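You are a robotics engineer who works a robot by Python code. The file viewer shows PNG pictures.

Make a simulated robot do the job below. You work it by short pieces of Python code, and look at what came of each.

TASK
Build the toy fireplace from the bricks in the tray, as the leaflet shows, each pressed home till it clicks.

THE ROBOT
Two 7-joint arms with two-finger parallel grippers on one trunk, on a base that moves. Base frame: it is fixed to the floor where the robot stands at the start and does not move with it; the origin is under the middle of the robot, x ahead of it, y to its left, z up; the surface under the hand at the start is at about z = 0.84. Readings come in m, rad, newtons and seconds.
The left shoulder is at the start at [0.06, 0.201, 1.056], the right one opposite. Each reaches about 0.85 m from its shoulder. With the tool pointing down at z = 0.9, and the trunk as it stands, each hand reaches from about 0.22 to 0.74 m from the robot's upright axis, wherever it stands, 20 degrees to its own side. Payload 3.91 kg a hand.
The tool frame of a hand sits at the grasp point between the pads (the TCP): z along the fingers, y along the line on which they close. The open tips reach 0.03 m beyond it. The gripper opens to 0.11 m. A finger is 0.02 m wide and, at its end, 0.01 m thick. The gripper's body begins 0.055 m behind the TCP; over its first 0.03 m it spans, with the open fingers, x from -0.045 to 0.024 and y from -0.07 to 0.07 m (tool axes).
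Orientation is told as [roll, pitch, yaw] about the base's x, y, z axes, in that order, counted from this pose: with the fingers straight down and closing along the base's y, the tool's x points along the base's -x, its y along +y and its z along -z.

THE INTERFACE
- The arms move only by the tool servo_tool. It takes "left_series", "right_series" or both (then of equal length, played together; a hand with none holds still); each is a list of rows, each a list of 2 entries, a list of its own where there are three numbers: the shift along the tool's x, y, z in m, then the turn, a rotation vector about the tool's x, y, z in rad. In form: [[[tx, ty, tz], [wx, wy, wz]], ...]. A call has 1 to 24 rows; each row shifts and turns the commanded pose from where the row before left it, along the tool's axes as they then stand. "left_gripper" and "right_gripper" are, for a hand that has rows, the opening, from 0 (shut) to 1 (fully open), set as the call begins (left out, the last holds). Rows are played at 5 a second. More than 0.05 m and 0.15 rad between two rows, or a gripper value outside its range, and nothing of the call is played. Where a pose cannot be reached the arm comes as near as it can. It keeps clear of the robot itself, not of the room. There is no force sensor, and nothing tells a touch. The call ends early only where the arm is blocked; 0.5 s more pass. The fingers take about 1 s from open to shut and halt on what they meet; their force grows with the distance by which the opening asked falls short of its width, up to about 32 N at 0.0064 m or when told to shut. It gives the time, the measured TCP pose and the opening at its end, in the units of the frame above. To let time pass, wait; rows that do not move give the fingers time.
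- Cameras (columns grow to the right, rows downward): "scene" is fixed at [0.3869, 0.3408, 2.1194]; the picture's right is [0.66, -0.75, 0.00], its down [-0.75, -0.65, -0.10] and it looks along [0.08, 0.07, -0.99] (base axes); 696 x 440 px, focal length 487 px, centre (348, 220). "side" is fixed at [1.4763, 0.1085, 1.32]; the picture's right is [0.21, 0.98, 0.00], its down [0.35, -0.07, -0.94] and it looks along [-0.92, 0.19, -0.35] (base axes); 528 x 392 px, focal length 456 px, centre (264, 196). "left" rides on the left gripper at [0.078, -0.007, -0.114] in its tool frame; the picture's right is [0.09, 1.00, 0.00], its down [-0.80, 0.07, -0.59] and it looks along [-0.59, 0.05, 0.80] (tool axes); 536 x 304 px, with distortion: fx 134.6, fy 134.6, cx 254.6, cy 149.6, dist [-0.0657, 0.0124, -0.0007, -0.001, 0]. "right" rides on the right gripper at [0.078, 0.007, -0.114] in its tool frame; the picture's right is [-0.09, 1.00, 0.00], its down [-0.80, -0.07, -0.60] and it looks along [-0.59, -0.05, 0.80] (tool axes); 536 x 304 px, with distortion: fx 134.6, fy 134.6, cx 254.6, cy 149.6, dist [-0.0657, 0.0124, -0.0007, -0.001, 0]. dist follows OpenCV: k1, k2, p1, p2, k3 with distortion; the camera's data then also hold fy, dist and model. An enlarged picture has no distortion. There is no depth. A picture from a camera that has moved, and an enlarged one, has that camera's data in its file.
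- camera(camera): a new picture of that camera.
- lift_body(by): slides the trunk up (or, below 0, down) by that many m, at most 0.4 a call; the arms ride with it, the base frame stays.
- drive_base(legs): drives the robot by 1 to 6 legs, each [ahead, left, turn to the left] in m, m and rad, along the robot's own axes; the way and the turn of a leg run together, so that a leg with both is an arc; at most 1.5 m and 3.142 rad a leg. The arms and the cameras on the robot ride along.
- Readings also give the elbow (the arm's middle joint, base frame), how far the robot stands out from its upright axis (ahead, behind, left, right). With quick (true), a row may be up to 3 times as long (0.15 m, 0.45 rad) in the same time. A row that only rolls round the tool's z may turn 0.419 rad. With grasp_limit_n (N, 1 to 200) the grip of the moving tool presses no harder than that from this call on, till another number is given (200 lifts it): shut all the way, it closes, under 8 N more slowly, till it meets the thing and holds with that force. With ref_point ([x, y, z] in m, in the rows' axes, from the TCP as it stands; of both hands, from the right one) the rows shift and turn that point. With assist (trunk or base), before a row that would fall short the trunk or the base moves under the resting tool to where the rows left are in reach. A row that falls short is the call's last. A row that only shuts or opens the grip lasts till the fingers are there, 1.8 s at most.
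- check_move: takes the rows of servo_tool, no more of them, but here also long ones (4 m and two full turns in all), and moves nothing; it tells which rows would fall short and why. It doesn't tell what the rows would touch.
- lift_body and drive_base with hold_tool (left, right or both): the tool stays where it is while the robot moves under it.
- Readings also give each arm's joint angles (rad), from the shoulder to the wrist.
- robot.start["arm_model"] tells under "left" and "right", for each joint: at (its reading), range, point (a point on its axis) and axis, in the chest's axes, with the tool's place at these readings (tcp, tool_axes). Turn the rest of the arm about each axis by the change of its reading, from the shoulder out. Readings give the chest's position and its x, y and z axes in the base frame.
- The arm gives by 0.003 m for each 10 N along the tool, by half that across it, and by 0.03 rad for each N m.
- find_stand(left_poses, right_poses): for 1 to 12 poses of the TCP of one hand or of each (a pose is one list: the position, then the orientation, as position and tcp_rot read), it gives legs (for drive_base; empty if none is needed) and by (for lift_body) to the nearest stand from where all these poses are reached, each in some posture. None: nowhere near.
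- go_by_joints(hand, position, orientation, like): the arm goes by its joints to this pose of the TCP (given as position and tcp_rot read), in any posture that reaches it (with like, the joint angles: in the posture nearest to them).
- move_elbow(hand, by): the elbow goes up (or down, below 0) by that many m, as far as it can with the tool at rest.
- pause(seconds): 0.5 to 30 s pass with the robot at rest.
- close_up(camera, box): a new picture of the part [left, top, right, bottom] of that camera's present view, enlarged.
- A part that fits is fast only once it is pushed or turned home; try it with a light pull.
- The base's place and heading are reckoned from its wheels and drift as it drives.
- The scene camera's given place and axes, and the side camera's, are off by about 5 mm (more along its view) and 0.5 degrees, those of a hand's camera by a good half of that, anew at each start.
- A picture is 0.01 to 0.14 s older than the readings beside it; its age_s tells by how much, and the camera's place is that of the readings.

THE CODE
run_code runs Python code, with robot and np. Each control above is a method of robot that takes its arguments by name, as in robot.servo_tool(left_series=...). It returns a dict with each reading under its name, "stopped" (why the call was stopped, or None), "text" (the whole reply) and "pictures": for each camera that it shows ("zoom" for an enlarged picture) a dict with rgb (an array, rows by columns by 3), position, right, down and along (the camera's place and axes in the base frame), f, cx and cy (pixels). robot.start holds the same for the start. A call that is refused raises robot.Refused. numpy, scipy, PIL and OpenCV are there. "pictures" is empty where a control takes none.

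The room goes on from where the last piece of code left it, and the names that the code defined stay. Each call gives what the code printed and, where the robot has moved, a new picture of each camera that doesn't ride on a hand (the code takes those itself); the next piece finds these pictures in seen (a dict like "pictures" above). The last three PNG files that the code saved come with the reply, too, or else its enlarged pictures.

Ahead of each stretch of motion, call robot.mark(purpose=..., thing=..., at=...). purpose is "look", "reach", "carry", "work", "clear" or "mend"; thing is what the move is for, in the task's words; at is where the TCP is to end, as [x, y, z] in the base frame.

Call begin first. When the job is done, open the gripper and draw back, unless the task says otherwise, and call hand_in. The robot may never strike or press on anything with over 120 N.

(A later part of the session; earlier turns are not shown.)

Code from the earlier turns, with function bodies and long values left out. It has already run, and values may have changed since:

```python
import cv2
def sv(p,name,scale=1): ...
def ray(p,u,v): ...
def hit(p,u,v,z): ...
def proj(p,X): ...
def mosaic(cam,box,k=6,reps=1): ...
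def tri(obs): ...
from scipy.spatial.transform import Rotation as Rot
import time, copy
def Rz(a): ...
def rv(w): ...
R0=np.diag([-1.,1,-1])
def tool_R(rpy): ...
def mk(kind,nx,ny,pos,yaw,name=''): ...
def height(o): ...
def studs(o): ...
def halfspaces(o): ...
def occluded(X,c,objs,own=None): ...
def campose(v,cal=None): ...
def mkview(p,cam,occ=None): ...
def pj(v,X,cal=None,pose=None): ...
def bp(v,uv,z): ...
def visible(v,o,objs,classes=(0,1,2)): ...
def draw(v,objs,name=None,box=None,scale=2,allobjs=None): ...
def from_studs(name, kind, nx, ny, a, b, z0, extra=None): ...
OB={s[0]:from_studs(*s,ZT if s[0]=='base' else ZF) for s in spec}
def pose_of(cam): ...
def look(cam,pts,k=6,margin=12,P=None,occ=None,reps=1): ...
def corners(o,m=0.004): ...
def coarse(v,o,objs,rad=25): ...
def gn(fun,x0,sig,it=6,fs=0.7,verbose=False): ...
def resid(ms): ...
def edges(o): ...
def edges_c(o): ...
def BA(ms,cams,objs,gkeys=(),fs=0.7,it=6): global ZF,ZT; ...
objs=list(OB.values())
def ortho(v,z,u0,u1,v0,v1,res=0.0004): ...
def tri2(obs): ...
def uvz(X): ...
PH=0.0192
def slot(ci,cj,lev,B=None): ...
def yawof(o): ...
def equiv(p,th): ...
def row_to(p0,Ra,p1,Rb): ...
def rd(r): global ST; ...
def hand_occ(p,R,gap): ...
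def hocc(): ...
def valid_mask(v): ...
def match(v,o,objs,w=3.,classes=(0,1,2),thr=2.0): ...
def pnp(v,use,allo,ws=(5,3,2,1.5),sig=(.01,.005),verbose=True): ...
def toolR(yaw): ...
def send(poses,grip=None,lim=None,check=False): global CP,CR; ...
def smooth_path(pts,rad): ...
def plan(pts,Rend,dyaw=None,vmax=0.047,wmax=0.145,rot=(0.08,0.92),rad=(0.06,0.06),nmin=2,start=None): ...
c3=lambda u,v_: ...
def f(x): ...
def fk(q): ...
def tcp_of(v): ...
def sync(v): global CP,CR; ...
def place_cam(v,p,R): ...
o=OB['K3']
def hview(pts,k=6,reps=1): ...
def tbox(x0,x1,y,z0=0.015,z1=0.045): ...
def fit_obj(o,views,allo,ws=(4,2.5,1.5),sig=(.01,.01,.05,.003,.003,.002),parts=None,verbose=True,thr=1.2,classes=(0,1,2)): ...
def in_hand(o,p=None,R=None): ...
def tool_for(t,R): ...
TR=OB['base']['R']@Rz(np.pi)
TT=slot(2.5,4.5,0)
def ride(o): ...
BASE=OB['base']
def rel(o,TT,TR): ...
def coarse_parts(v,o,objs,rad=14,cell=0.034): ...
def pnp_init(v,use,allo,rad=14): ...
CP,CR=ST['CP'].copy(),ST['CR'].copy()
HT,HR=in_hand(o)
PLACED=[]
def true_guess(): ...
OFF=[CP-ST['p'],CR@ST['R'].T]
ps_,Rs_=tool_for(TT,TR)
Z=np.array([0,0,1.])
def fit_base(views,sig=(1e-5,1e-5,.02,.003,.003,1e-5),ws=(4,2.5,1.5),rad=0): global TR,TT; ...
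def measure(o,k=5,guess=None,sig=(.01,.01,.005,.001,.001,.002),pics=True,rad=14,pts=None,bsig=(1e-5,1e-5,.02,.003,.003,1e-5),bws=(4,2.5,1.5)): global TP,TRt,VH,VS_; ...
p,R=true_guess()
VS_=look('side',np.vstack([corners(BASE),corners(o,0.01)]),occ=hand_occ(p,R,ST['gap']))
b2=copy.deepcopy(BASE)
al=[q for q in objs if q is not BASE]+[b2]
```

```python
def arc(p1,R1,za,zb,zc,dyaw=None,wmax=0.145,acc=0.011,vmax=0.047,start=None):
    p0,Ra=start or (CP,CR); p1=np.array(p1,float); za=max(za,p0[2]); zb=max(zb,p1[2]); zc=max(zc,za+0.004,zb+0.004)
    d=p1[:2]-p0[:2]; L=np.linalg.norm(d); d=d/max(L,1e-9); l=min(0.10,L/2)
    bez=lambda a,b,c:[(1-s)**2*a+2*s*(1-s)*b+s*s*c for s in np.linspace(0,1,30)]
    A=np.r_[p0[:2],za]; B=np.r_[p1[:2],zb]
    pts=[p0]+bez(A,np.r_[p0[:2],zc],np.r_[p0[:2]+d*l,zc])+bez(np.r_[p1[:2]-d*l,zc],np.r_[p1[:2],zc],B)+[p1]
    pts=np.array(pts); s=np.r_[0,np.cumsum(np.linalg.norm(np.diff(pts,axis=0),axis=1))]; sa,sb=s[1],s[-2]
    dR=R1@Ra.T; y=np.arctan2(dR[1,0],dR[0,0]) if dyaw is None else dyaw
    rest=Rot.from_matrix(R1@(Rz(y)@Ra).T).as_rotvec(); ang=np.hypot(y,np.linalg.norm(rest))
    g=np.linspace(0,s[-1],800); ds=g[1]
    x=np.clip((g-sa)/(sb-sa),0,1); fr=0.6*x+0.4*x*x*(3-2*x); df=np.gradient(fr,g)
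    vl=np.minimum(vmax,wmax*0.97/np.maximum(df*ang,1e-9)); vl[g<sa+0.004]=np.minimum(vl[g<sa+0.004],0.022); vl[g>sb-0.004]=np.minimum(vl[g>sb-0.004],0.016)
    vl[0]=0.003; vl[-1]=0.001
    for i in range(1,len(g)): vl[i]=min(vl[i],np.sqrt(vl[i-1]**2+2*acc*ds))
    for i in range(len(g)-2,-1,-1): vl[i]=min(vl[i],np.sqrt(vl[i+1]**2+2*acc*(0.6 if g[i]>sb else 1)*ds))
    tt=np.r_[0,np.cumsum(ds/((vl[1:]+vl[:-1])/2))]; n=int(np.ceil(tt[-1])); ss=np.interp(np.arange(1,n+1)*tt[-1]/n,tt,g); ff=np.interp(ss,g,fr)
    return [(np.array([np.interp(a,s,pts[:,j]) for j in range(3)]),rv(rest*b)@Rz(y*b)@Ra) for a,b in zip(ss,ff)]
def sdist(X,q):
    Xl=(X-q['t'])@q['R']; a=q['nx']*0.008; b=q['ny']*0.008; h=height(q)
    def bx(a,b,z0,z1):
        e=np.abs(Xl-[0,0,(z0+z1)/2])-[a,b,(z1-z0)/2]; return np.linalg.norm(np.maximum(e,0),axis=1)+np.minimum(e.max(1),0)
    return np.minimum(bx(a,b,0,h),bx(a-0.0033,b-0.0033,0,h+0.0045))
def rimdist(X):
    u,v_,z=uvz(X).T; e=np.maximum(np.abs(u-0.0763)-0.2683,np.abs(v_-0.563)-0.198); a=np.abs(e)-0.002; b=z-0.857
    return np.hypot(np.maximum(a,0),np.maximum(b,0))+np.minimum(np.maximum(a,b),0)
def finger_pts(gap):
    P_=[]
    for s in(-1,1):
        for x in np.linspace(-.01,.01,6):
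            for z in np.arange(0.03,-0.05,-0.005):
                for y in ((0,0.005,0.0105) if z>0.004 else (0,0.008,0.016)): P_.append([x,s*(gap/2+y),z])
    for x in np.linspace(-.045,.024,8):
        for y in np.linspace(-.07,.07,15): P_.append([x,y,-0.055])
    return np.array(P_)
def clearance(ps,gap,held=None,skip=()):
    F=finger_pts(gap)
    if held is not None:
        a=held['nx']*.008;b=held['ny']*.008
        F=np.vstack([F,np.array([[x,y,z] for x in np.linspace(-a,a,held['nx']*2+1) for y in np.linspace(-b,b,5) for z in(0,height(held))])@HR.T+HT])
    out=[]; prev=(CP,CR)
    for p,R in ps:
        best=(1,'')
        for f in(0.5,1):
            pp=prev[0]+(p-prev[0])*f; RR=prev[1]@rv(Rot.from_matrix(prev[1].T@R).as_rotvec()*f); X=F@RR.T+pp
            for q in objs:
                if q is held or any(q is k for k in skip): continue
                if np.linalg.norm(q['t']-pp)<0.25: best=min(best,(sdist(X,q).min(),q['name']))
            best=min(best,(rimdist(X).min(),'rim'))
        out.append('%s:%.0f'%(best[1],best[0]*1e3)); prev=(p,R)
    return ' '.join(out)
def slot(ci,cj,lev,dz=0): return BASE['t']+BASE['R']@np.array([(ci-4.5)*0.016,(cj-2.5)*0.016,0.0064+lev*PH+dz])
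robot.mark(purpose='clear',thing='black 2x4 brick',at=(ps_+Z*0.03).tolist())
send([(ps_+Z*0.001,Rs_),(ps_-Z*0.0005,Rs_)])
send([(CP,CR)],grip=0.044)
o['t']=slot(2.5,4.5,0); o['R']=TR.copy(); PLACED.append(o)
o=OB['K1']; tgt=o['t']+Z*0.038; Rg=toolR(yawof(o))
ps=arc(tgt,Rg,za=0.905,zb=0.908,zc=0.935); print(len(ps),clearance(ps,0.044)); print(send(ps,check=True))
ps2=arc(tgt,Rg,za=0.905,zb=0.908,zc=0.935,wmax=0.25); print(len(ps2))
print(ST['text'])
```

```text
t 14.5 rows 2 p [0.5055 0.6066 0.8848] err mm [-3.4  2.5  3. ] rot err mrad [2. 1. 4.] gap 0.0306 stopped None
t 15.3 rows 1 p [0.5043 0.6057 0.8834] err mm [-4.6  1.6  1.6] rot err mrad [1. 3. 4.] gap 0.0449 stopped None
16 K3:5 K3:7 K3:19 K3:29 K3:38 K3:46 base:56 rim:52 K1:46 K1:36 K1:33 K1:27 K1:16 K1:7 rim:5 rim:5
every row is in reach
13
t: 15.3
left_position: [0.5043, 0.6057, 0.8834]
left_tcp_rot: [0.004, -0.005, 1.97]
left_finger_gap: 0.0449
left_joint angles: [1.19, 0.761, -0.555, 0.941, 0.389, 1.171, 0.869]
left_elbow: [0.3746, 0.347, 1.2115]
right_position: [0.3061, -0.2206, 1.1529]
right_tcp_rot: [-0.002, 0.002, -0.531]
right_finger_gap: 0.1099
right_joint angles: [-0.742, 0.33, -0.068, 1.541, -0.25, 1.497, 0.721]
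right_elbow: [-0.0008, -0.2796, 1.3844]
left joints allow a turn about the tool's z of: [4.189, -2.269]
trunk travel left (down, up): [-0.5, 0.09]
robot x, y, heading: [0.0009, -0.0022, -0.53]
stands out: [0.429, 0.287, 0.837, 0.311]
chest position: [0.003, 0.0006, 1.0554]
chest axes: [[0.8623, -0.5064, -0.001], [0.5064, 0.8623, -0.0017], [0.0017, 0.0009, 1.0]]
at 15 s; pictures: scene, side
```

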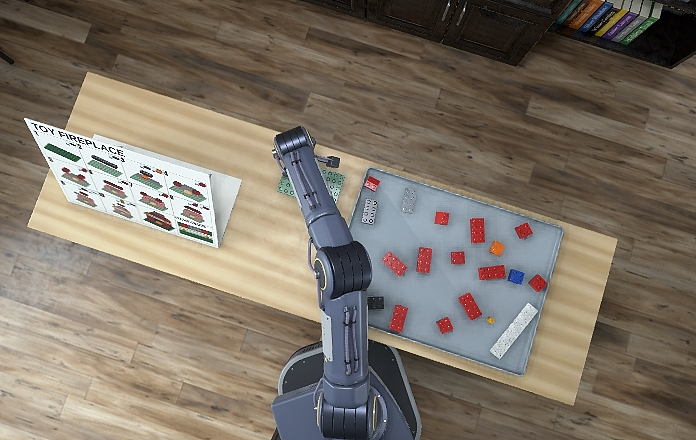

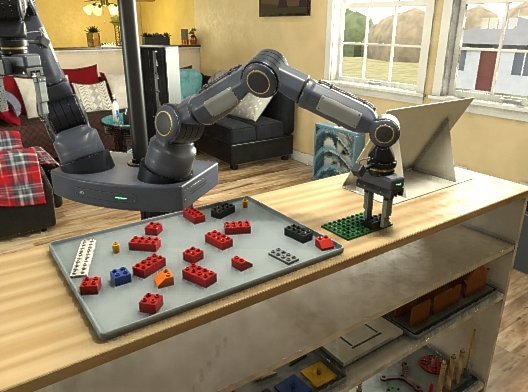

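```python
def grip_measure(o,k=4,side=True):
    """after closing: where the brick sits in the hand (from the hand camera and the side camera)"""
    global HT,HR,VH,VS_
    near=[q for q in objs if q is not o and q is not BASE and not any(q is k for k in PLACED) and np.linalg.norm(q['t']-o['t'])<0.15]
    P=pose_of('left'); VH=look('left',np.vstack([corners(o,0.012),tbox(-0.03,0.06,0.05)]),k=k,P=P); place_cam(VH,CP,CR)
    # the closed fingers centre the brick
    t,R=in_hand(o); t[1]=HT0[1]; o['t']=CP+CR@t
    for m in coarse_parts(VH,o,objs,rad=12):
        def fun(x):
            o['t']=CP+CR@(t+x); return resid([m])
        x,r,sd=gn(fun,np.zeros(3),np.array([.003,.0005,.001]),it=6,fs=2); fun(x); print('coarse',m['d'],np.round(x*1e3,1))
    fit_obj(o,[VH],objs,ws=(3,2,1.5),sig=(.004,.004,.02,.002,.002,.002))
    HT,HR=in_hand(o); print('in hand',np.round(HT*1e3,2),np.round(Rot.from_matrix(HR@R0.T).as_euler('xyz')*1e3,1))
    im=draw(VH,objs,None,scale=1.3); sv((255*(im/255.)**0.7).astype(np.uint8),'a.png')
HT0=HT.copy()
robot.mark(purpose='reach',thing='black 2x4 brick',at=tgt.tolist())
send(ps,grip=0.043); send([(CP,CR)],grip=0)
grip_measure(o)
VS_=look('side',corners(BASE,0.02)); fit_base([VS_]); draw(VS_,objs,'b.png',scale=2)
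```

```text
t 18.8 rows 16 p [0.5313 0.398  0.884 ] err mm [-3.1  3.   1.3] rot err mrad [ 6. -4.  5.] gap 0.0434 stopped None
t 19.8 rows 1 p [0.5318 0.3981 0.8842] err mm [-2.6  3.1  1.5] rot err mrad [ 6. -1.  5.] gap 0.0303 stopped None
coarse [ 0 -3] [ 0.5 -0.   0.7]
fit K1 rot mrad [-0.7  0.3 -0.7] pos mm [-0.13 -0.03  0.3 ] n [('left', 337)] med 0.3 sd [3.58 3.3  2.94 0.15 0.11 0.3 ]
in hand [ 0.67  0.03 38.43] [0.5 0.6 0.7]
fit base rot mrad [ 0.  -0.  -0.2] pos mm [-1.08  0.19  0.  ] n [('side', 1656), ('side', 376)] med 0.28 sd [0.01 0.01 0.89 0.06 0.05 0.01]
at 20 s; pictures: scene, side, a.png, b.png
```

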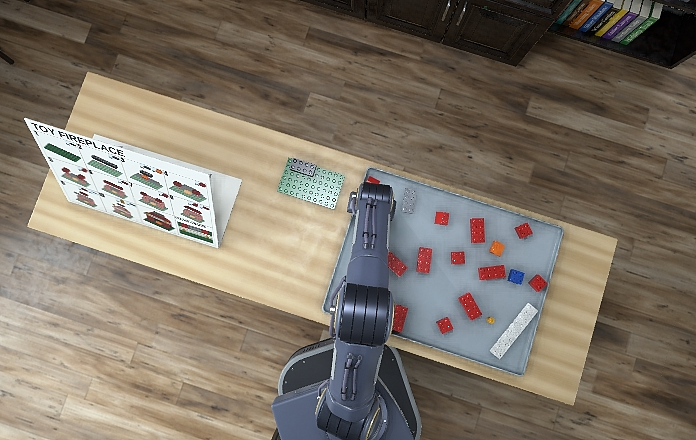

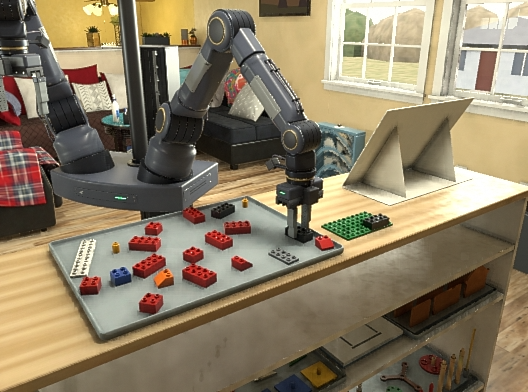

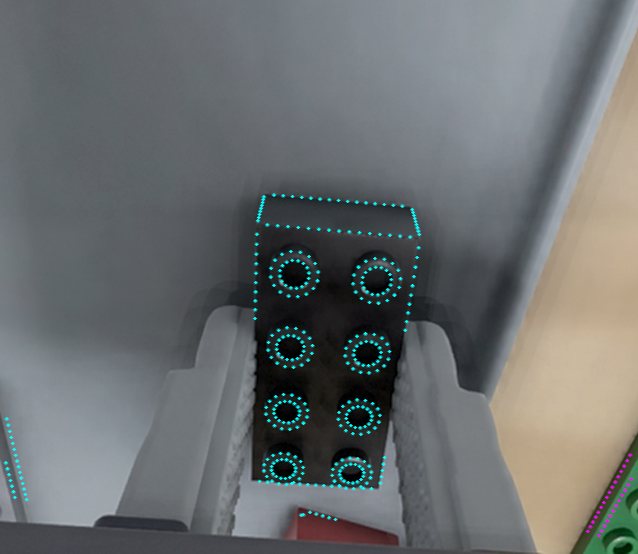

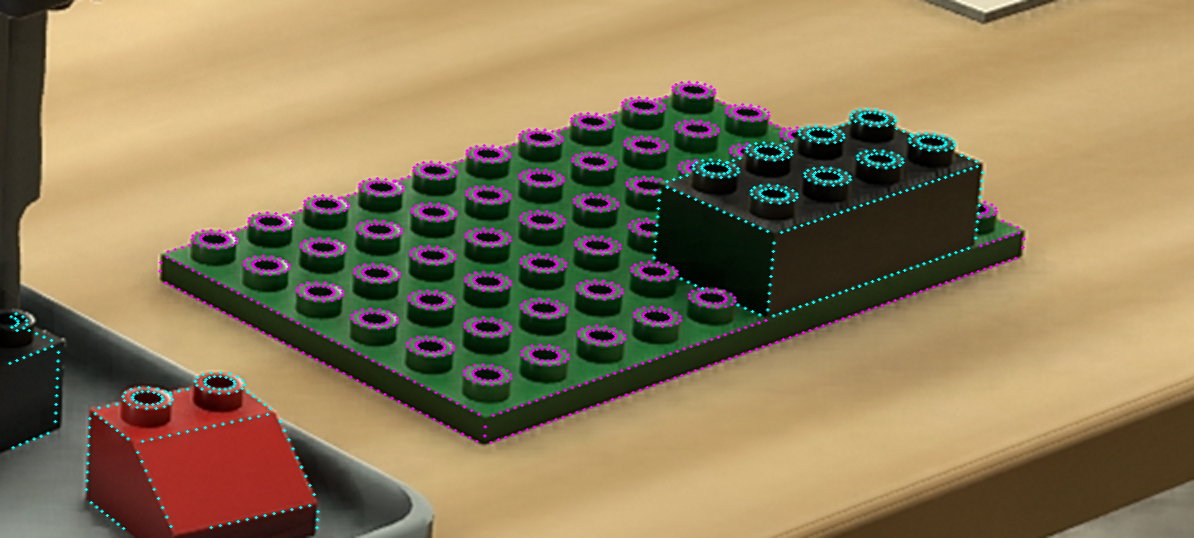

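```python
def top_of_build(): return max([q['t'][2]+height(q)+0.0045 for q in PLACED+[BASE]])
def carry(o,ci,cj,lev,ang,off=(0,0),thing='',dz=0,hov=0.009,zb=None,za=None,dyaw=None,go=True,wmax=0.145,zc=None):
    global TT,TR
    TT=slot(ci,cj,lev,dz); TR=BASE['R']@Rz(ang)
    ph,Rh=tool_for(TT+BASE['R']@np.array([off[0],off[1],0])+Z*hov,TR)
    zb=zb or max(top_of_build()+HT[2]+0.006,ph[2]+0.008); za=za or 0.868+HT[2]+0.004
    ps=arc(ph,Rh,za=za,zb=zb,zc=zc or max(zb+0.022,0.935),dyaw=dyaw,wmax=wmax)
    print(len(ps),'yaw',np.round(np.degrees(Rot.from_matrix(Rh@R0.T).as_euler('xyz')),1),clearance(ps,ST['gap'],held=o))
    chk=send(ps[:24],check=True); print(chk)
    if not go or 'every row' not in chk: return ps
    robot.mark(purpose='carry',thing=thing,at=tool_for(TT,TR)[0].tolist())
    for i in range(0,len(ps),24): send(ps[i:i+24])
    print('q',ST['q'])
def hover_fix(o,**kw):
    """measure in free air and make the belief of the commanded pose agree"""
    global CP,CR,HT,HR,OFF
    d,w=measure(o,guess=(CP,CR),**kw); CP,CR=TP.copy(),TRt.copy(); HT,HR=in_hand(o); OFF=[CP-ST['p'],CR@ST['R'].T]
    return d,w
carry(o,6.5,4.5,0,np.pi,off=(0.004,0),thing='black 2x4 brick')
hover_fix(o)
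```

```text
15 yaw [  0.   -0.  113.2] rim:12 rim:18 rim:26 S1:28 S1:30 S1:35 rim:39 rim:39 rim:39 rim:42 K3:34 K3:20 K3:7 K3:4 K3:4
every row is in reach
t 23.2 rows 15 p [0.5298 0.5445 0.894 ] err mm [-4.7  1.3  1.4] rot err mrad [4. 1. 3.] gap 0.0303 stopped None
q [ 1.023  0.661 -0.56   1.127  0.316  1.086  0.984]
fit base rot mrad [0. 0. 0.] pos mm [-0.08 -0.03  0.  ] n [('side', 778), ('side', 285)] med 0.27 sd [0.01 0.01 1.26 0.08 0.07 0.01]
pnp rot mrad [1.6152 2.109  1.1364] pos mm [-0.6103 -0.3382  0.7259] n 775 med 0.28 sd [2.4942 2.3206 0.935  0.363  0.4202 0.327 ]
fit K1 rot mrad [ 0.1 -1.8 -1.6] pos mm [0.01 0.   0.07] n [('left', 333), ('side', 234)] med 0.33 sd [3.54 4.81 2.1  0.08 0.07 0.1 ]
true-cmd mm [-0.93 -0.2   0.92] mrad [1.6 2.1 1.1] in hand [ 0.67  0.01 38.37]
offset from seat (u,v,z) mm [ 3.74 -0.87  9.98] rot mrad [ 0.4  1.7 -0.5]
at 23 s; pictures: scene, side, a.png, b.png
```

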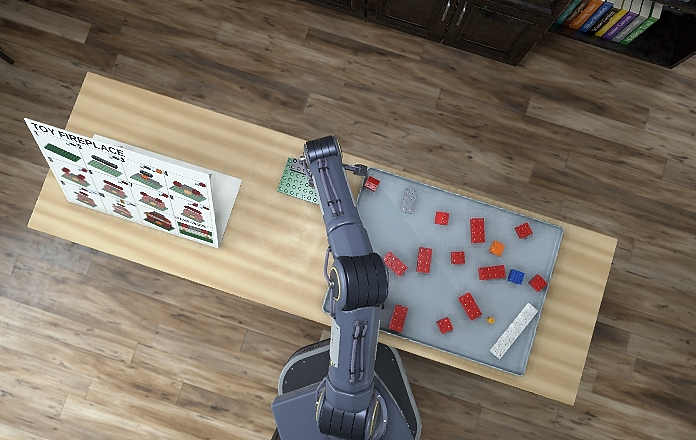

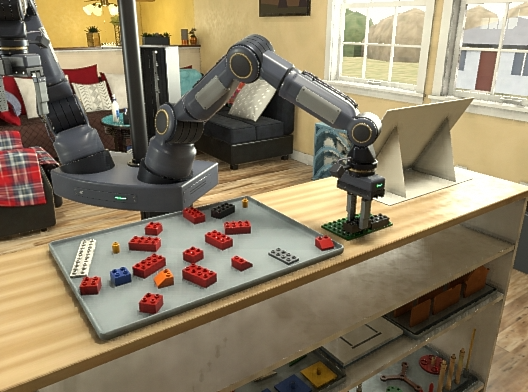

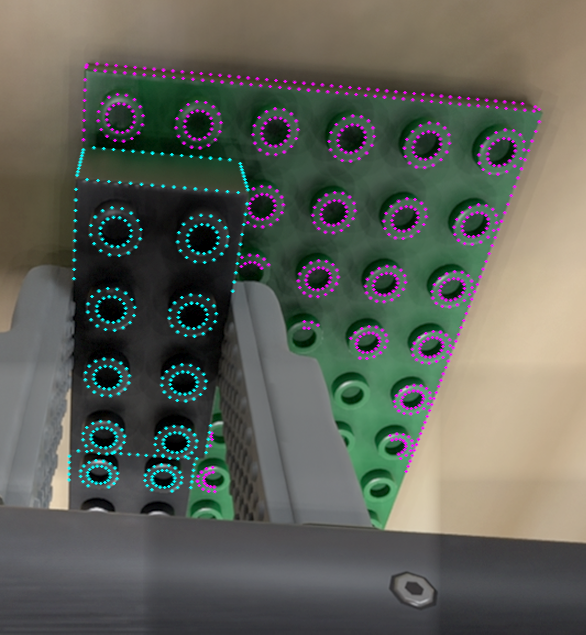

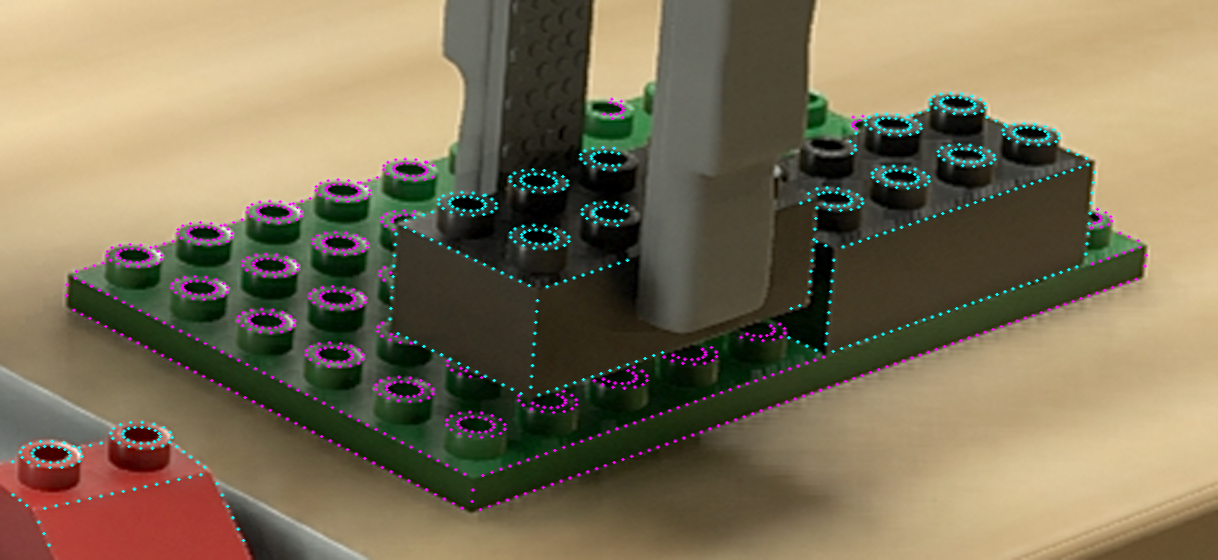

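```python
def touch(o,thing,depth=0.001,**kw):
    global ps_,Rs_
    ps_,Rs_=tool_for(TT,TR); d=CP-ps_; dl=d*[1,1,0]
    robot.mark(purpose='work',thing=thing,at=ps_.tolist())
    rows=[(ps_+dl*0.3+Z*max(0.0075,d[2]*0.85),Rs_)] if np.linalg.norm(dl)>0.002 else []
    rows+=[(ps_+Z*0.0068,Rs_),(ps_+Z*0.0055,Rs_),(ps_+Z*0.0035,Rs_),(ps_+Z*depth,Rs_)]
    send(rows)
    return measure(o,**kw)
d,w=touch(o,'black 2x4 brick')
```

```text
t 24.5 rows 5 p [0.5309 0.5483 0.888 ] err mm [-2.   1.4  3.5] rot err mrad [ 2.  1. -4.] gap 0.0303 stopped None
fit base rot mrad [0.  0.  0.3] pos mm [-0.01  0.14  0.  ] n [('side', 765), ('side', 238)] med 0.26 sd [0.01 0.01 1.28 0.08 0.07 0.01]
pnp rot mrad [ 0.7882 -1.9898  5.316 ] pos mm [-0.0775  0.8933  0.317 ] n 791 med 0.27 sd [2.4965 2.1385 0.8995 0.3184 0.4155 0.2956]
fit K1 rot mrad [ 1.6 -0.4 -0.6] pos mm [-0.04  0.01  0.01] n [('left', 334), ('side', 234)] med 0.31 sd [3.43 4.71 2.06 0.08 0.07 0.1 ]
true-cmd mm [1.55 0.74 3.28] mrad [-0.1 -0.7 -0.2] in hand [ 0.64  0.03 38.36]
offset from seat (u,v,z) mm [0.05 1.66 4.29] rot mrad [ 1.6  0.9 -1.1]
at 25 s; pictures: scene, side, a.png, b.png
```

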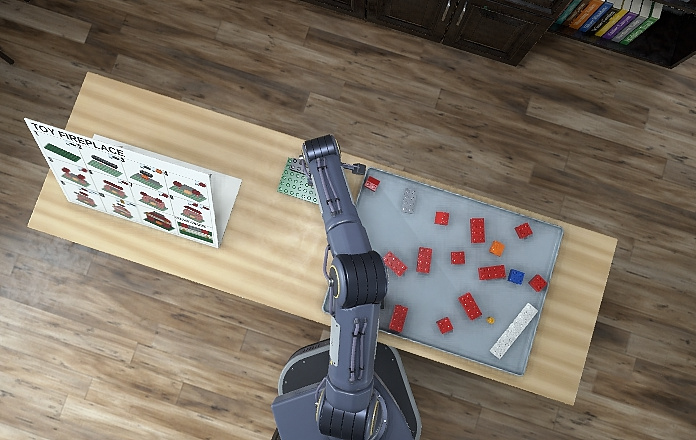

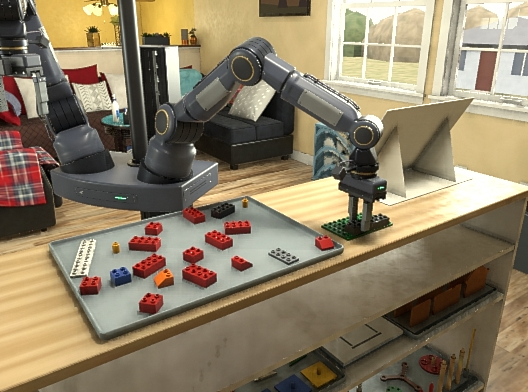

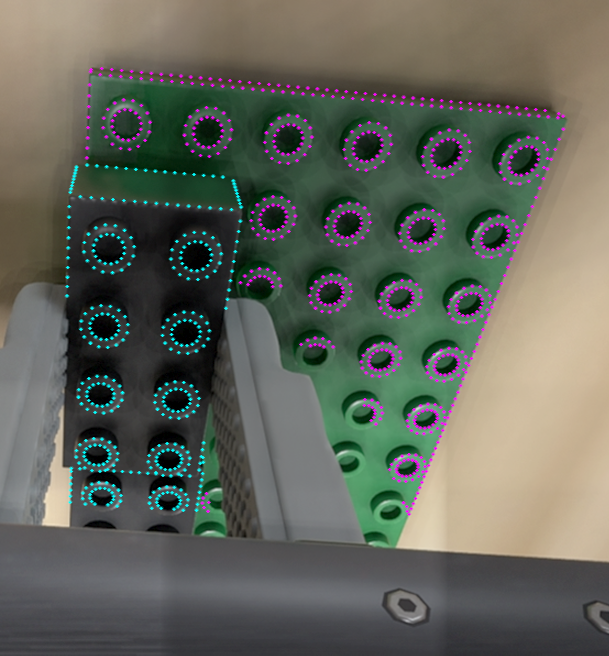

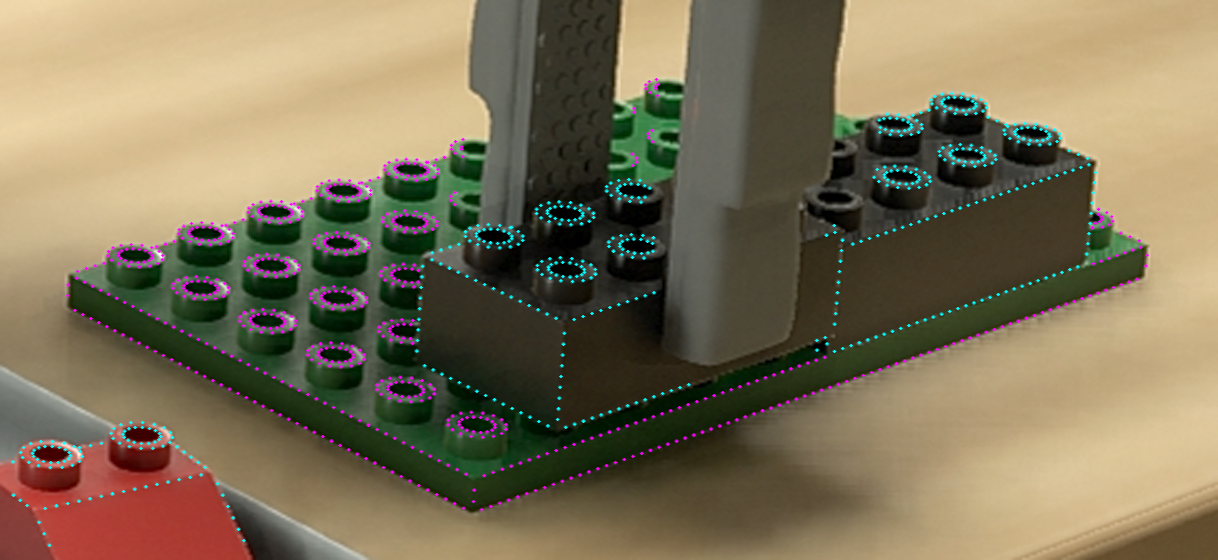

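```python
robot.mark(purpose='work',thing='black 2x4 brick',at=ps_.tolist())
sh_=-BASE['R']@np.array([d[0],d[1],0])
send([(ps_+Z*0.0045,Rs_),(ps_+sh_+Z*0.0055,Rs_)])
d,w=measure(o,pics=False)
print(ST['chest'],ST['q'])
```

```text
t 25.3 rows 2 p [0.5286 0.5483 0.8899] err mm [-2.8  2.   0.9] rot err mrad [ 4.  1. -4.] gap 0.0303 stopped None
fit base rot mrad [0.  0.  0.1] pos mm [-0.02 -0.01  0.  ] n [('side', 761), ('side', 265)] med 0.27 sd [0.01 0.01 1.26 0.08 0.07 0.01]
pnp rot mrad [ 0.9384 -1.7219  4.1693] pos mm [-0.1093  0.0379  0.0444] n 798 med 0.28 sd [2.4557 2.1705 0.9106 0.3305 0.4073 0.3016]
fit K1 rot mrad [ 1.2 -0.9 -0.8] pos mm [ 0.01 -0.03  0.1 ] n [('left', 333), ('side', 235)] med 0.33 sd [3.51 4.81 2.1  0.08 0.07 0.1 ]
true-cmd mm [0.81 0.55 0.43] mrad [ 1.9  0.4 -1.3] in hand [ 0.71 -0.   38.27]
offset from seat (u,v,z) mm [-0.13 -0.7   6.02] rot mrad [ 1.7  2.6 -2.6]
[0.0017 0.0013 1.0544] [ 1.035  0.67  -0.557  1.121  0.321  1.082  0.974]
at 25 s; pictures: scene, side, 318_zoom.png, 319_zoom.png, 320_zoom.png
```

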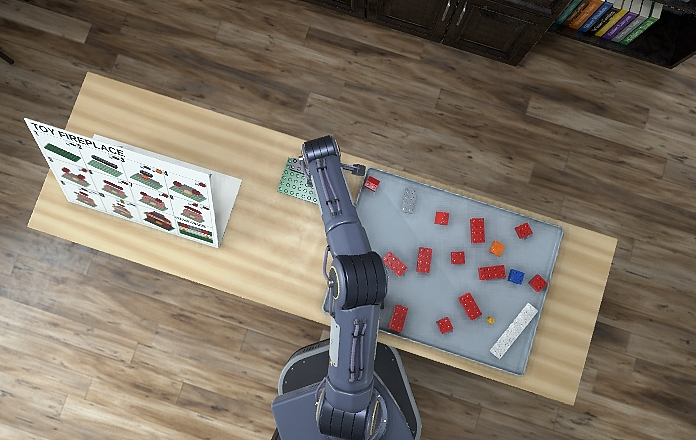

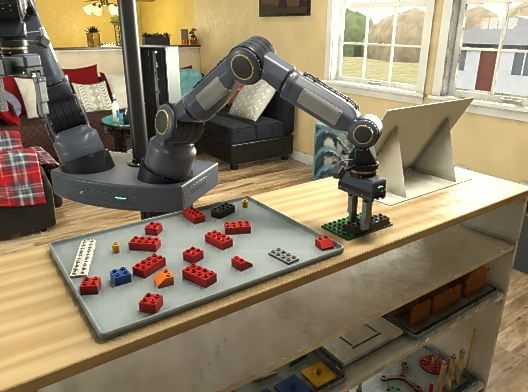

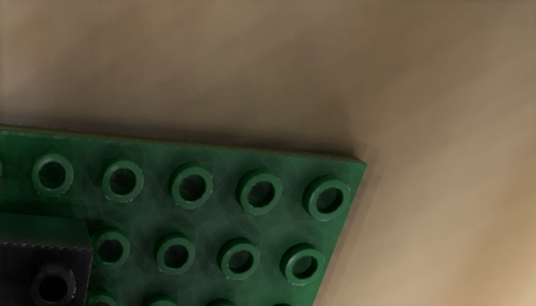

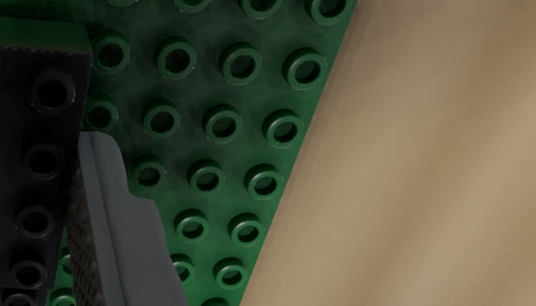

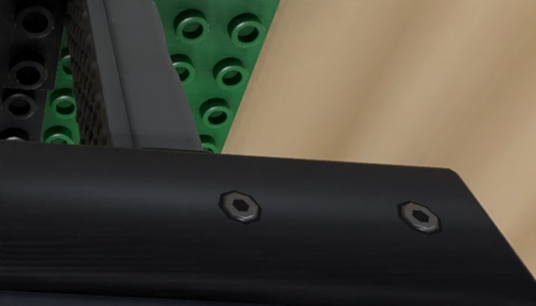

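```python
ps_=ps_+sh_
send([(ps_+Z*0.004,Rs_),(ps_+Z*0.0025,Rs_),(ps_+Z*0.001,Rs_)])
d,w=measure(o)
```

```text
t 25.9 rows 3 p [0.5287 0.5479 0.8888] err mm [-2.7  1.6  4.3] rot err mrad [ 4.  1. -4.] gap 0.0303 stopped None
fit base rot mrad [ 0.   0.  -2.2] pos mm [-0.04 -0.35  0.  ] n [('side', 761), ('side', 258)] med 0.26 sd [0.01 0.01 1.26 0.08 0.07 0.01]
pnp rot mrad [-0.2812 -1.6733  5.5339] pos mm [ 0.4974  0.367  -1.1125] n 777 med 0.26 sd [2.5514 2.2345 0.9062 0.3321 0.4201 0.3027]
fit K1 rot mrad [ 2.2 -0.8 -1.1] pos mm [-0.05  0.03 -0.03] n [('left', 335), ('side', 236)] med 0.32 sd [3.52 4.67 2.12 0.08 0.07 0.1 ]
true-cmd mm [1.42 0.29 2.59] mrad [0.7 0.4 0.1] in hand [ 0.61  0.02 38.4 ]
offset from seat (u,v,z) mm [-0.08 -0.05  3.55] rot mrad [1.5 2.5 0.7]
at 26 s; pictures: scene, side, a.png, b.png
```

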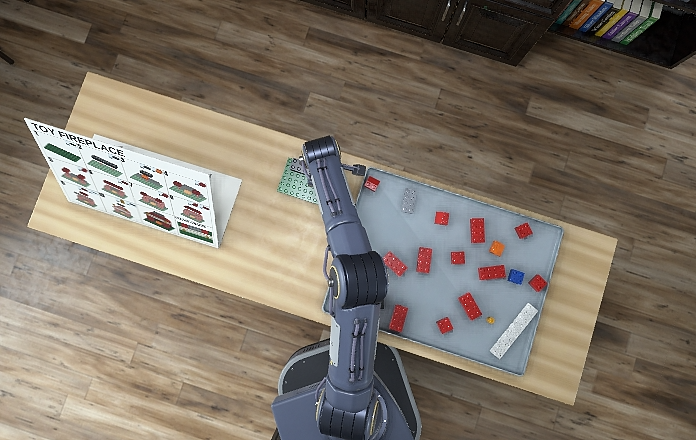

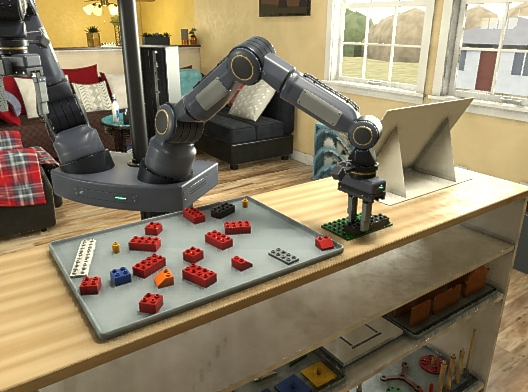

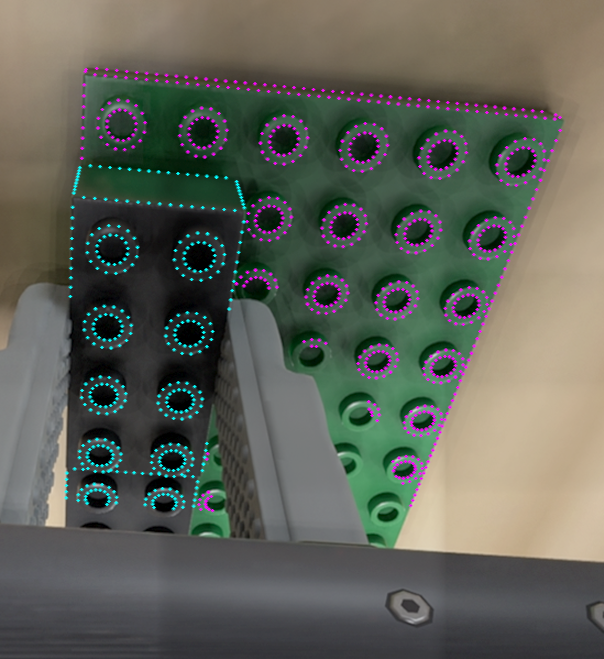

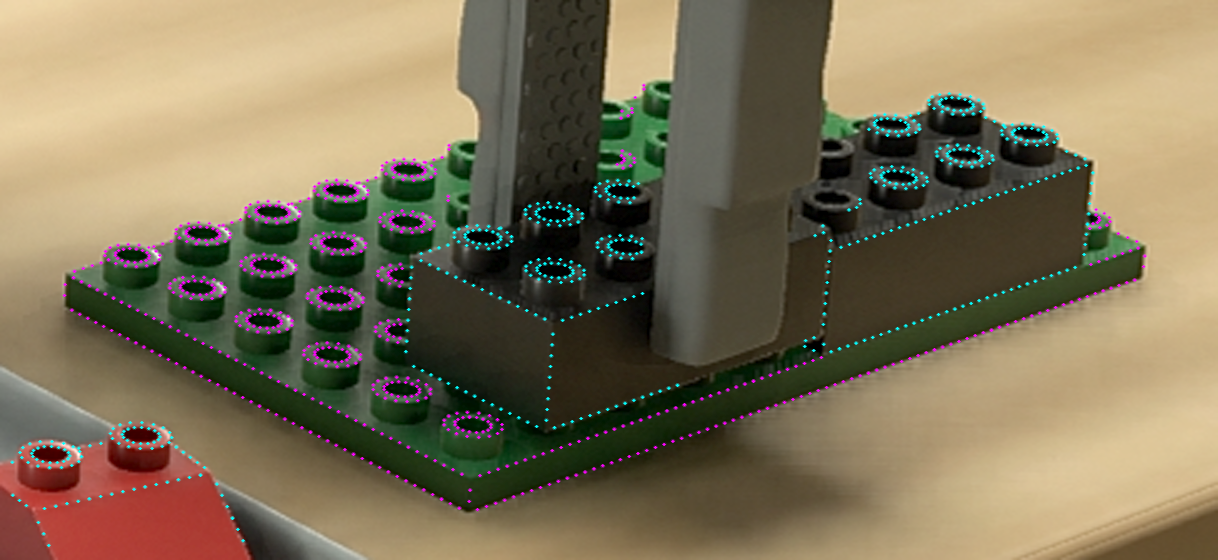

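```python
def score(v,grp,allo):
    s=0;n=0
    if 'gx' not in v:
        b=cv2.GaussianBlur(v['img'],(0,0),0.8); v['gx']=cv2.Sobel(b,cv2.CV_32F,1,0)/8; v['gy']=cv2.Sobel(b,cv2.CV_32F,0,1)/8
    Xs=[];Ns=[]
    for q in grp:
        idx,X,T,C,uv=visible(v,q,allo)
        if len(idx)==0: continue
        t=pj(v,X[idx]+T[idx]*1e-4)-uv[idx]; t/=np.linalg.norm(t,axis=1)[:,None]+1e-12; Xs.append(X[idx]); Ns.append(np.stack([-t[:,1],t[:,0]],1))
    X=np.vstack(Xs); N=np.vstack(Ns)
    def f(dx):
        uv=pj(v,X+dx).astype(np.float32); g=[cv2.remap(v[k],uv[None,:,0],uv[None,:,1],cv2.INTER_LINEAR)[0] for k in('gx','gy')]
        return np.sqrt(np.minimum(np.linalg.norm(g[0]*N[:,:1]+g[1]*N[:,1:],axis=1),10)).mean()
    return f
def zshift(v,grp,allo,lo=-0.002,hi=0.006):
    """best upward (and sideways) shift of the group in a side view"""
    f=score(v,grp,allo); rgt=v['Rn'][:,0]
    best=max((f(Z*z+rgt*s),z,s) for z in np.arange(lo,hi,0.0002) for s in np.arange(-0.002,0.0021,0.0002))
    return round(best[1]*1e3,1),round(best[2]*1e3,1),round(float(best[0]),2)
def side_check(o,name='b.png'):
    global VS_
    o['t']=TT.copy(); o['R']=TR.copy(); p,R=true_guess()
    VS_=look('side',np.vstack([corners(BASE),corners(o,0.01)]+[corners(q) for q in PLACED]),occ=hand_occ(p,R,ST['gap']))
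    a=zshift(VS_,[BASE]+PLACED,objs); b=zshift(VS_,[o],objs)
    print('side view: build up/side',a,' brick up/side',b,' gap mm',round(b[0]-a[0],1))
    sv((255*(VS_['rgb']/255.)**0.6).astype(np.uint8),name,2.2); return a,b
def press(o,depth):
    z0=ST['p'][2]; top=(CP-ps_)[2]
    n=max(2,int(np.ceil((top+depth)/0.004)))
    send([(ps_+Z*(top-(top+depth)*np.sin(k/n*np.pi/2)**1.0),Rs_) for k in range(1,n+1)])
    print('drop mm',round((z0-ST['p'][2])*1e3,1))
    a,b=side_check(o,'a.png'); return b[0]-a[0]<0.8 and not ST['stopped']
def pull(o,up=0.0024):
    send([(ps_+Z*(CP-ps_)[2]*0.4,Rs_),(ps_+Z*0.0005,Rs_),(ps_+Z*up,Rs_)])
    a,b=side_check(o,'b.png'); return a[0]>0.9 and abs(b[0]-a[0])<0.8
def release(o,thing,gap):
    robot.mark(purpose='clear',thing=thing,at=(ps_+Z*0.03).tolist())
    send([(ps_+Z*0.0005,Rs_),(ps_-Z*0.0006,Rs_)])
    send([(CP,CR)],grip=gap)
    o['t']=TT.copy(); o['R']=TR.copy(); PLACED.append(o)
if press(o,0.0125): print('holds',pull(o))
```

```text
t 26.8 rows 4 p [0.5285 0.5473 0.8846] err mm [-2.9  1.  13.6] rot err mrad [ 2. -7. -4.] gap 0.0303 stopped None
drop mm 4.2
side view: build up/side (np.float64(0.0), np.float64(0.0), 3.02)  brick up/side (np.float64(0.2), np.float64(0.0), 2.76)  gap mm 0.2
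t 27.8 rows 3 p [0.5283 0.5483 0.886 ] err mm [-3.1  2.   0.1] rot err mrad [-3. -6. -2.] gap 0.0303 stopped None
side view: build up/side (np.float64(2.2), np.float64(-0.2), 2.94)  brick up/side (np.float64(2.4), np.float64(-0.2), 2.72)  gap mm 0.2
holds True
at 28 s; pictures: scene, side, a.png, b.png
```

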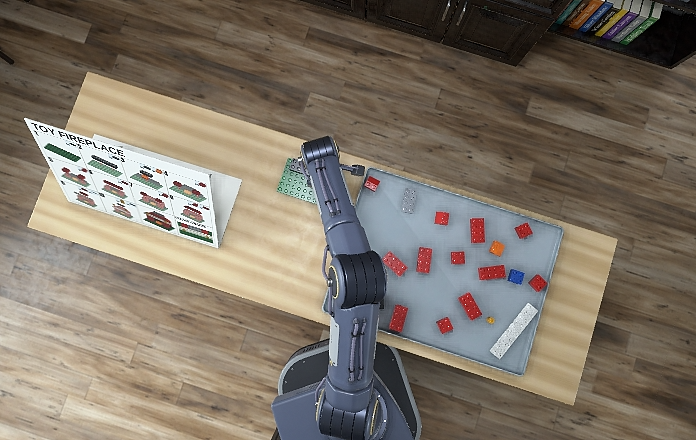

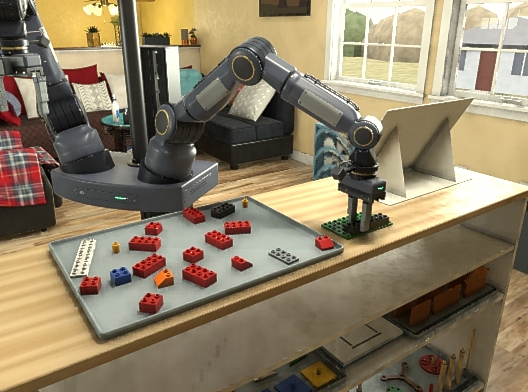

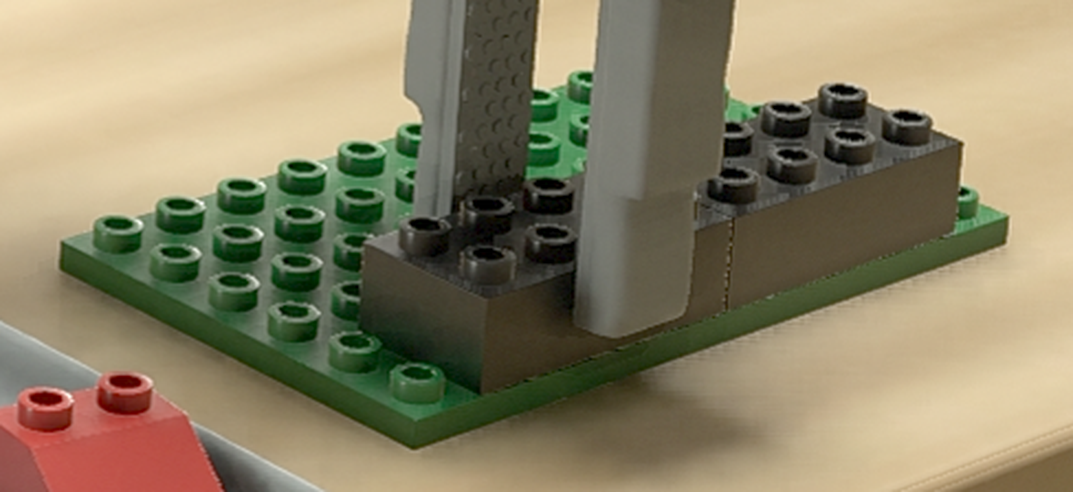

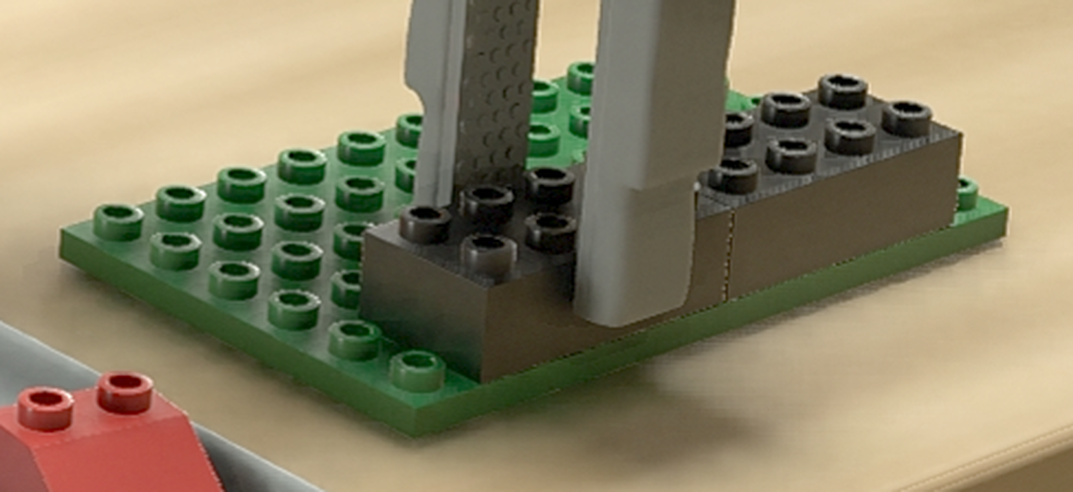

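```python
def reach(o,yaw,thing,gap=0.045,h=0.008,shift=(0,0),go=True,dyaw=None,wmax=0.145,stop=0,za=None,zc=None,gap0=None):
    Rg=toolR(yaw); tgt=o['t']+Z*(0.03+h)+Rg@np.array([shift[0],shift[1],0])
    za=za or top_of_build()+0.03+0.005
    ps=arc(tgt+Z*stop,Rg,za=za,zb=0.868+0.03+0.01,zc=zc or max(za+0.022,0.935),dyaw=dyaw,wmax=wmax)
    print(len(ps),'yaw',round(np.degrees(yaw),1),clearance(ps,gap)); chk=send(ps[:24],check=True); print(chk)
    if not go or 'every row' not in chk: return tgt,Rg
    robot.mark(purpose='reach',thing=thing,at=tgt.tolist())
    for i in range(0,len(ps),24): send(ps[i:i+24],grip=gap)
    print('q',ST['q']); return tgt,Rg
def set_sym(o,yaw_local):
    o['R']=o['R']@Rz(yaw_local)
release(o,'black 2x4 brick',0.045)
# the last measured offset between the true and the commanded pose
CP=CP+BASE['R']@np.array([0.0002,0.0010,0]); OFF=[OFF[0],OFF[1]]
o=OB['K2']; set_sym(o,np.pi)
reach(o,yawof(o),'black 2x4 brick')
send([(CP,CR)],grip=0); grip_measure(o)
```

```text
t 28.4 rows 2 p [0.5279 0.5488 0.8858] err mm [-3.5  2.5  2.9] rot err mrad [ 1. -5. -1.] gap 0.0303 stopped None
t 28.9 rows 1 p [0.5269 0.5473 0.8827] err mm [-4.5  1.  -0.2] rot err mrad [ 2. -3. -3.] gap 0.0456 stopped None
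15 yaw 133.0 K1:6 K1:8 K1:18 K1:30 K1:39 rim:48 rim:48 rim:49 K2:47 K2:34 K2:26 K2:16 K2:7 K2:6 K2:6
every row is in reach
t 32.3 rows 15 p [0.3537 0.2394 0.8829] err mm [-4.6  1.2  0.2] rot err mrad [ 1. -3.  4.] gap 0.0456 stopped None
q [ 0.351  0.033 -0.576  2.447 -0.482  0.424  2.347]
t 33.3 rows 1 p [0.3537 0.2392 0.8832] err mm [-4.6  1.   0.5] rot err mrad [ 1. -3.  4.] gap 0.0304 stopped None
coarse [ 1 -2] [0.4 0.2 0.5]
fit K2 rot mrad [-0.7 -0.3 -9.5] pos mm [ 1.12 -0.74  2.04] n [('left', 339)] med 0.34 sd [3.45 3.48 2.59 0.14 0.13 0.3 ]
in hand [ 1.69 -0.03 36.44] [-0.2  0.7  9.5]
at 33 s; pictures: scene, side, a.png
```

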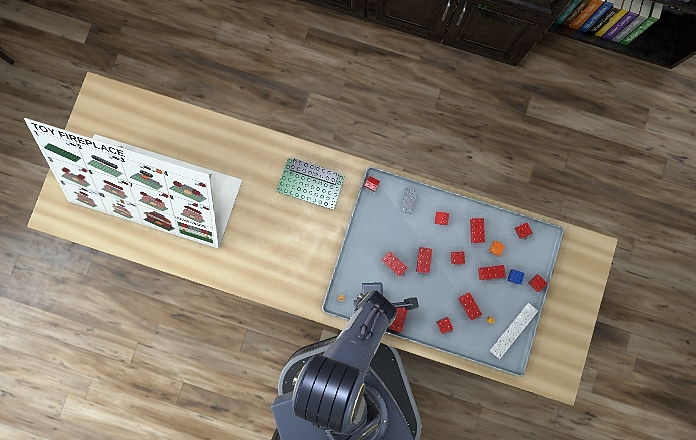

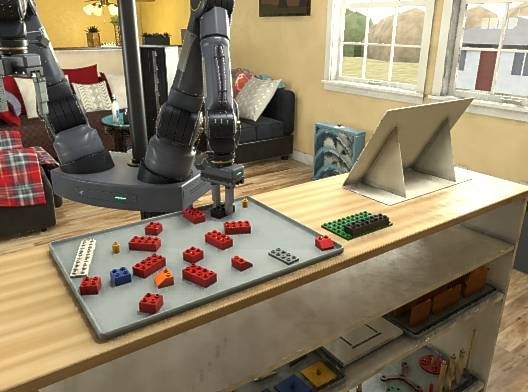

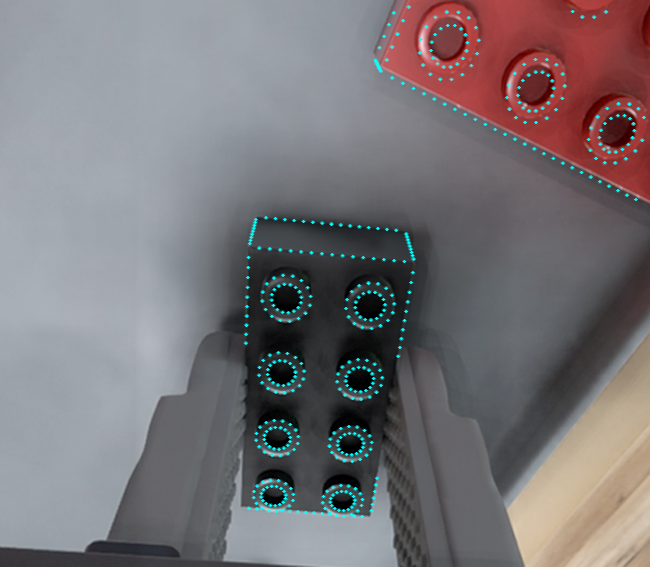

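```python
def update_base():
    global VS_
    p,R=true_guess()
    VS_=look('side',np.vstack([corners(BASE,0.01)]+[corners(q) for q in PLACED]),occ=hand_occ(p,R,ST['gap']))
    up,s,_=zshift(VS_,[BASE]+PLACED,objs,lo=-0.001,hi=0.0011)
    Rc,c=campose(VS_); fwd=Rc[:,2]*[1,1,0]; fwd/=np.linalg.norm(fwd); dx=Rc[:,0]*s*1e-3+fwd*up*1e-3/0.42; dx[2]=0
    for q in[BASE]+PLACED: q['t']=q['t']+dx
    x=fit_base([VS_],ws=(3,2,1.5)); print('base',BASE['t'],round(np.degrees(yawof(BASE)),2))
def line_up(o,thing,bias=(0,-0.0008),h=0.0062,**kw):
    global ps_,Rs_,CP,CR,HT,HR,OFF
    ps_,Rs_=tool_for(TT,TR); ps_=ps_+BASE['R']@np.array([bias[0],bias[1],0]); d=CP-ps_; dl=d*[1,1,0]
    robot.mark(purpose='carry',thing=thing,at=ps_.tolist())
    rows=[(ps_+dl*0.3+Z*(h+d[2])/2,Rs_)] if np.linalg.norm(dl)>0.002 else []
    send(rows+[(ps_+Z*h,Rs_),(ps_+Z*h,Rs_)])
    return hover_fix(o,**kw)
update_base()
carry(o,4.5,4.5,1,np.pi,thing='black 2x4 brick',hov=0.0085)
d,w=hover_fix(o)
d,w=line_up(o,'black 2x4 brick')
```

```text
fit base rot mrad [ 0.  -0.   0.2] pos mm [0.6  0.15 0.  ] n [('side', 1135), ('side', 340), ('side', 386)] med 0.28 sd [0.01 0.01 0.89 0.07 0.05 0.01]
base [0.4898 0.5635 0.8387] -66.96
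14 yaw [ -0.   -0.  113.6] R6:25 R6:25 R6:36 C1:38 rim:49 rim:46 rim:46 rim:46 rim:49 K1:34 K3:28 K3:19 K1:9 K1:4
every row is in reach
t 36.5 rows 14 p [0.5132 0.5771 0.9115] err mm [-5.3 -0.4  2.2] rot err mrad [ 1. -1.  3.] gap 0.0304 stopped None
q [ 1.065  0.693 -0.661  1.033  0.426  1.18   0.89 ]
fit base rot mrad [ 0. -0.  0.] pos mm [-0.01 -0.03  0.  ] n [('side', 850), ('side', 133), ('side', 303)] med 0.27 sd [0.01 0.01 1.18 0.08 0.06 0.01]
pnp rot mrad [-1.1522  0.3708  4.3928] pos mm [-0.5068 -0.3308  0.2358] n 1298 med 0.36 sd [1.2506 1.7732 0.5318 0.3003 0.2284 0.1888]
fit K2 rot mrad [ 1.6 -0.4  2.1] pos mm [-0.05  0.12 -0.14] n [('left', 337), ('side', 242)] med 0.39 sd [3.7  5.09 2.19 0.08 0.07 0.1 ]
true-cmd mm [-0.86 -0.63  0.17] mrad [-1.2  0.4  4.4] in hand [ 1.54 -0.04 36.58]
offset from seat (u,v,z) mm [ 0.11 -1.03  8.53] rot mrad [0.2 0.4 6.5]
t 37.2 rows 2 p [0.5138 0.5785 0.9085] err mm [-4.   1.4  1.4] rot err mrad [ 2. -2. -4.] gap 0.0304 stopped None
fit base rot mrad [ 0.  -0.  -0.7] pos mm [0.01 0.   0.  ] n [('side', 833), ('side', 129), ('side', 261)] med 0.28 sd [0.01 0.01 1.19 0.08 0.06 0.01]
pnp rot mrad [ 1.4121  1.2359 -3.0203] pos mm [0.6048 0.1834 0.276 ] n 1324 med 0.33 sd [1.1998 1.6855 0.5149 0.2815 0.2159 0.1814]
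fit K2 rot mrad [-1.1  0.3  0.4] pos mm [-0.03 -0.   -0.02] n [('left', 339), ('side', 242)] med 0.4 sd [3.53 4.99 2.21 0.08 0.07 0.1 ]
true-cmd mm [0.68 0.46 0.42] mrad [ 1.4  1.2 -3. ] in hand [ 1.54 -0.01 36.61]
offset from seat (u,v,z) mm [-0.24 -0.07  6.6 ] rot mrad [-1.3  0.9 -1.9]
at 37 s; pictures: scene, side, a.png, b.png
```

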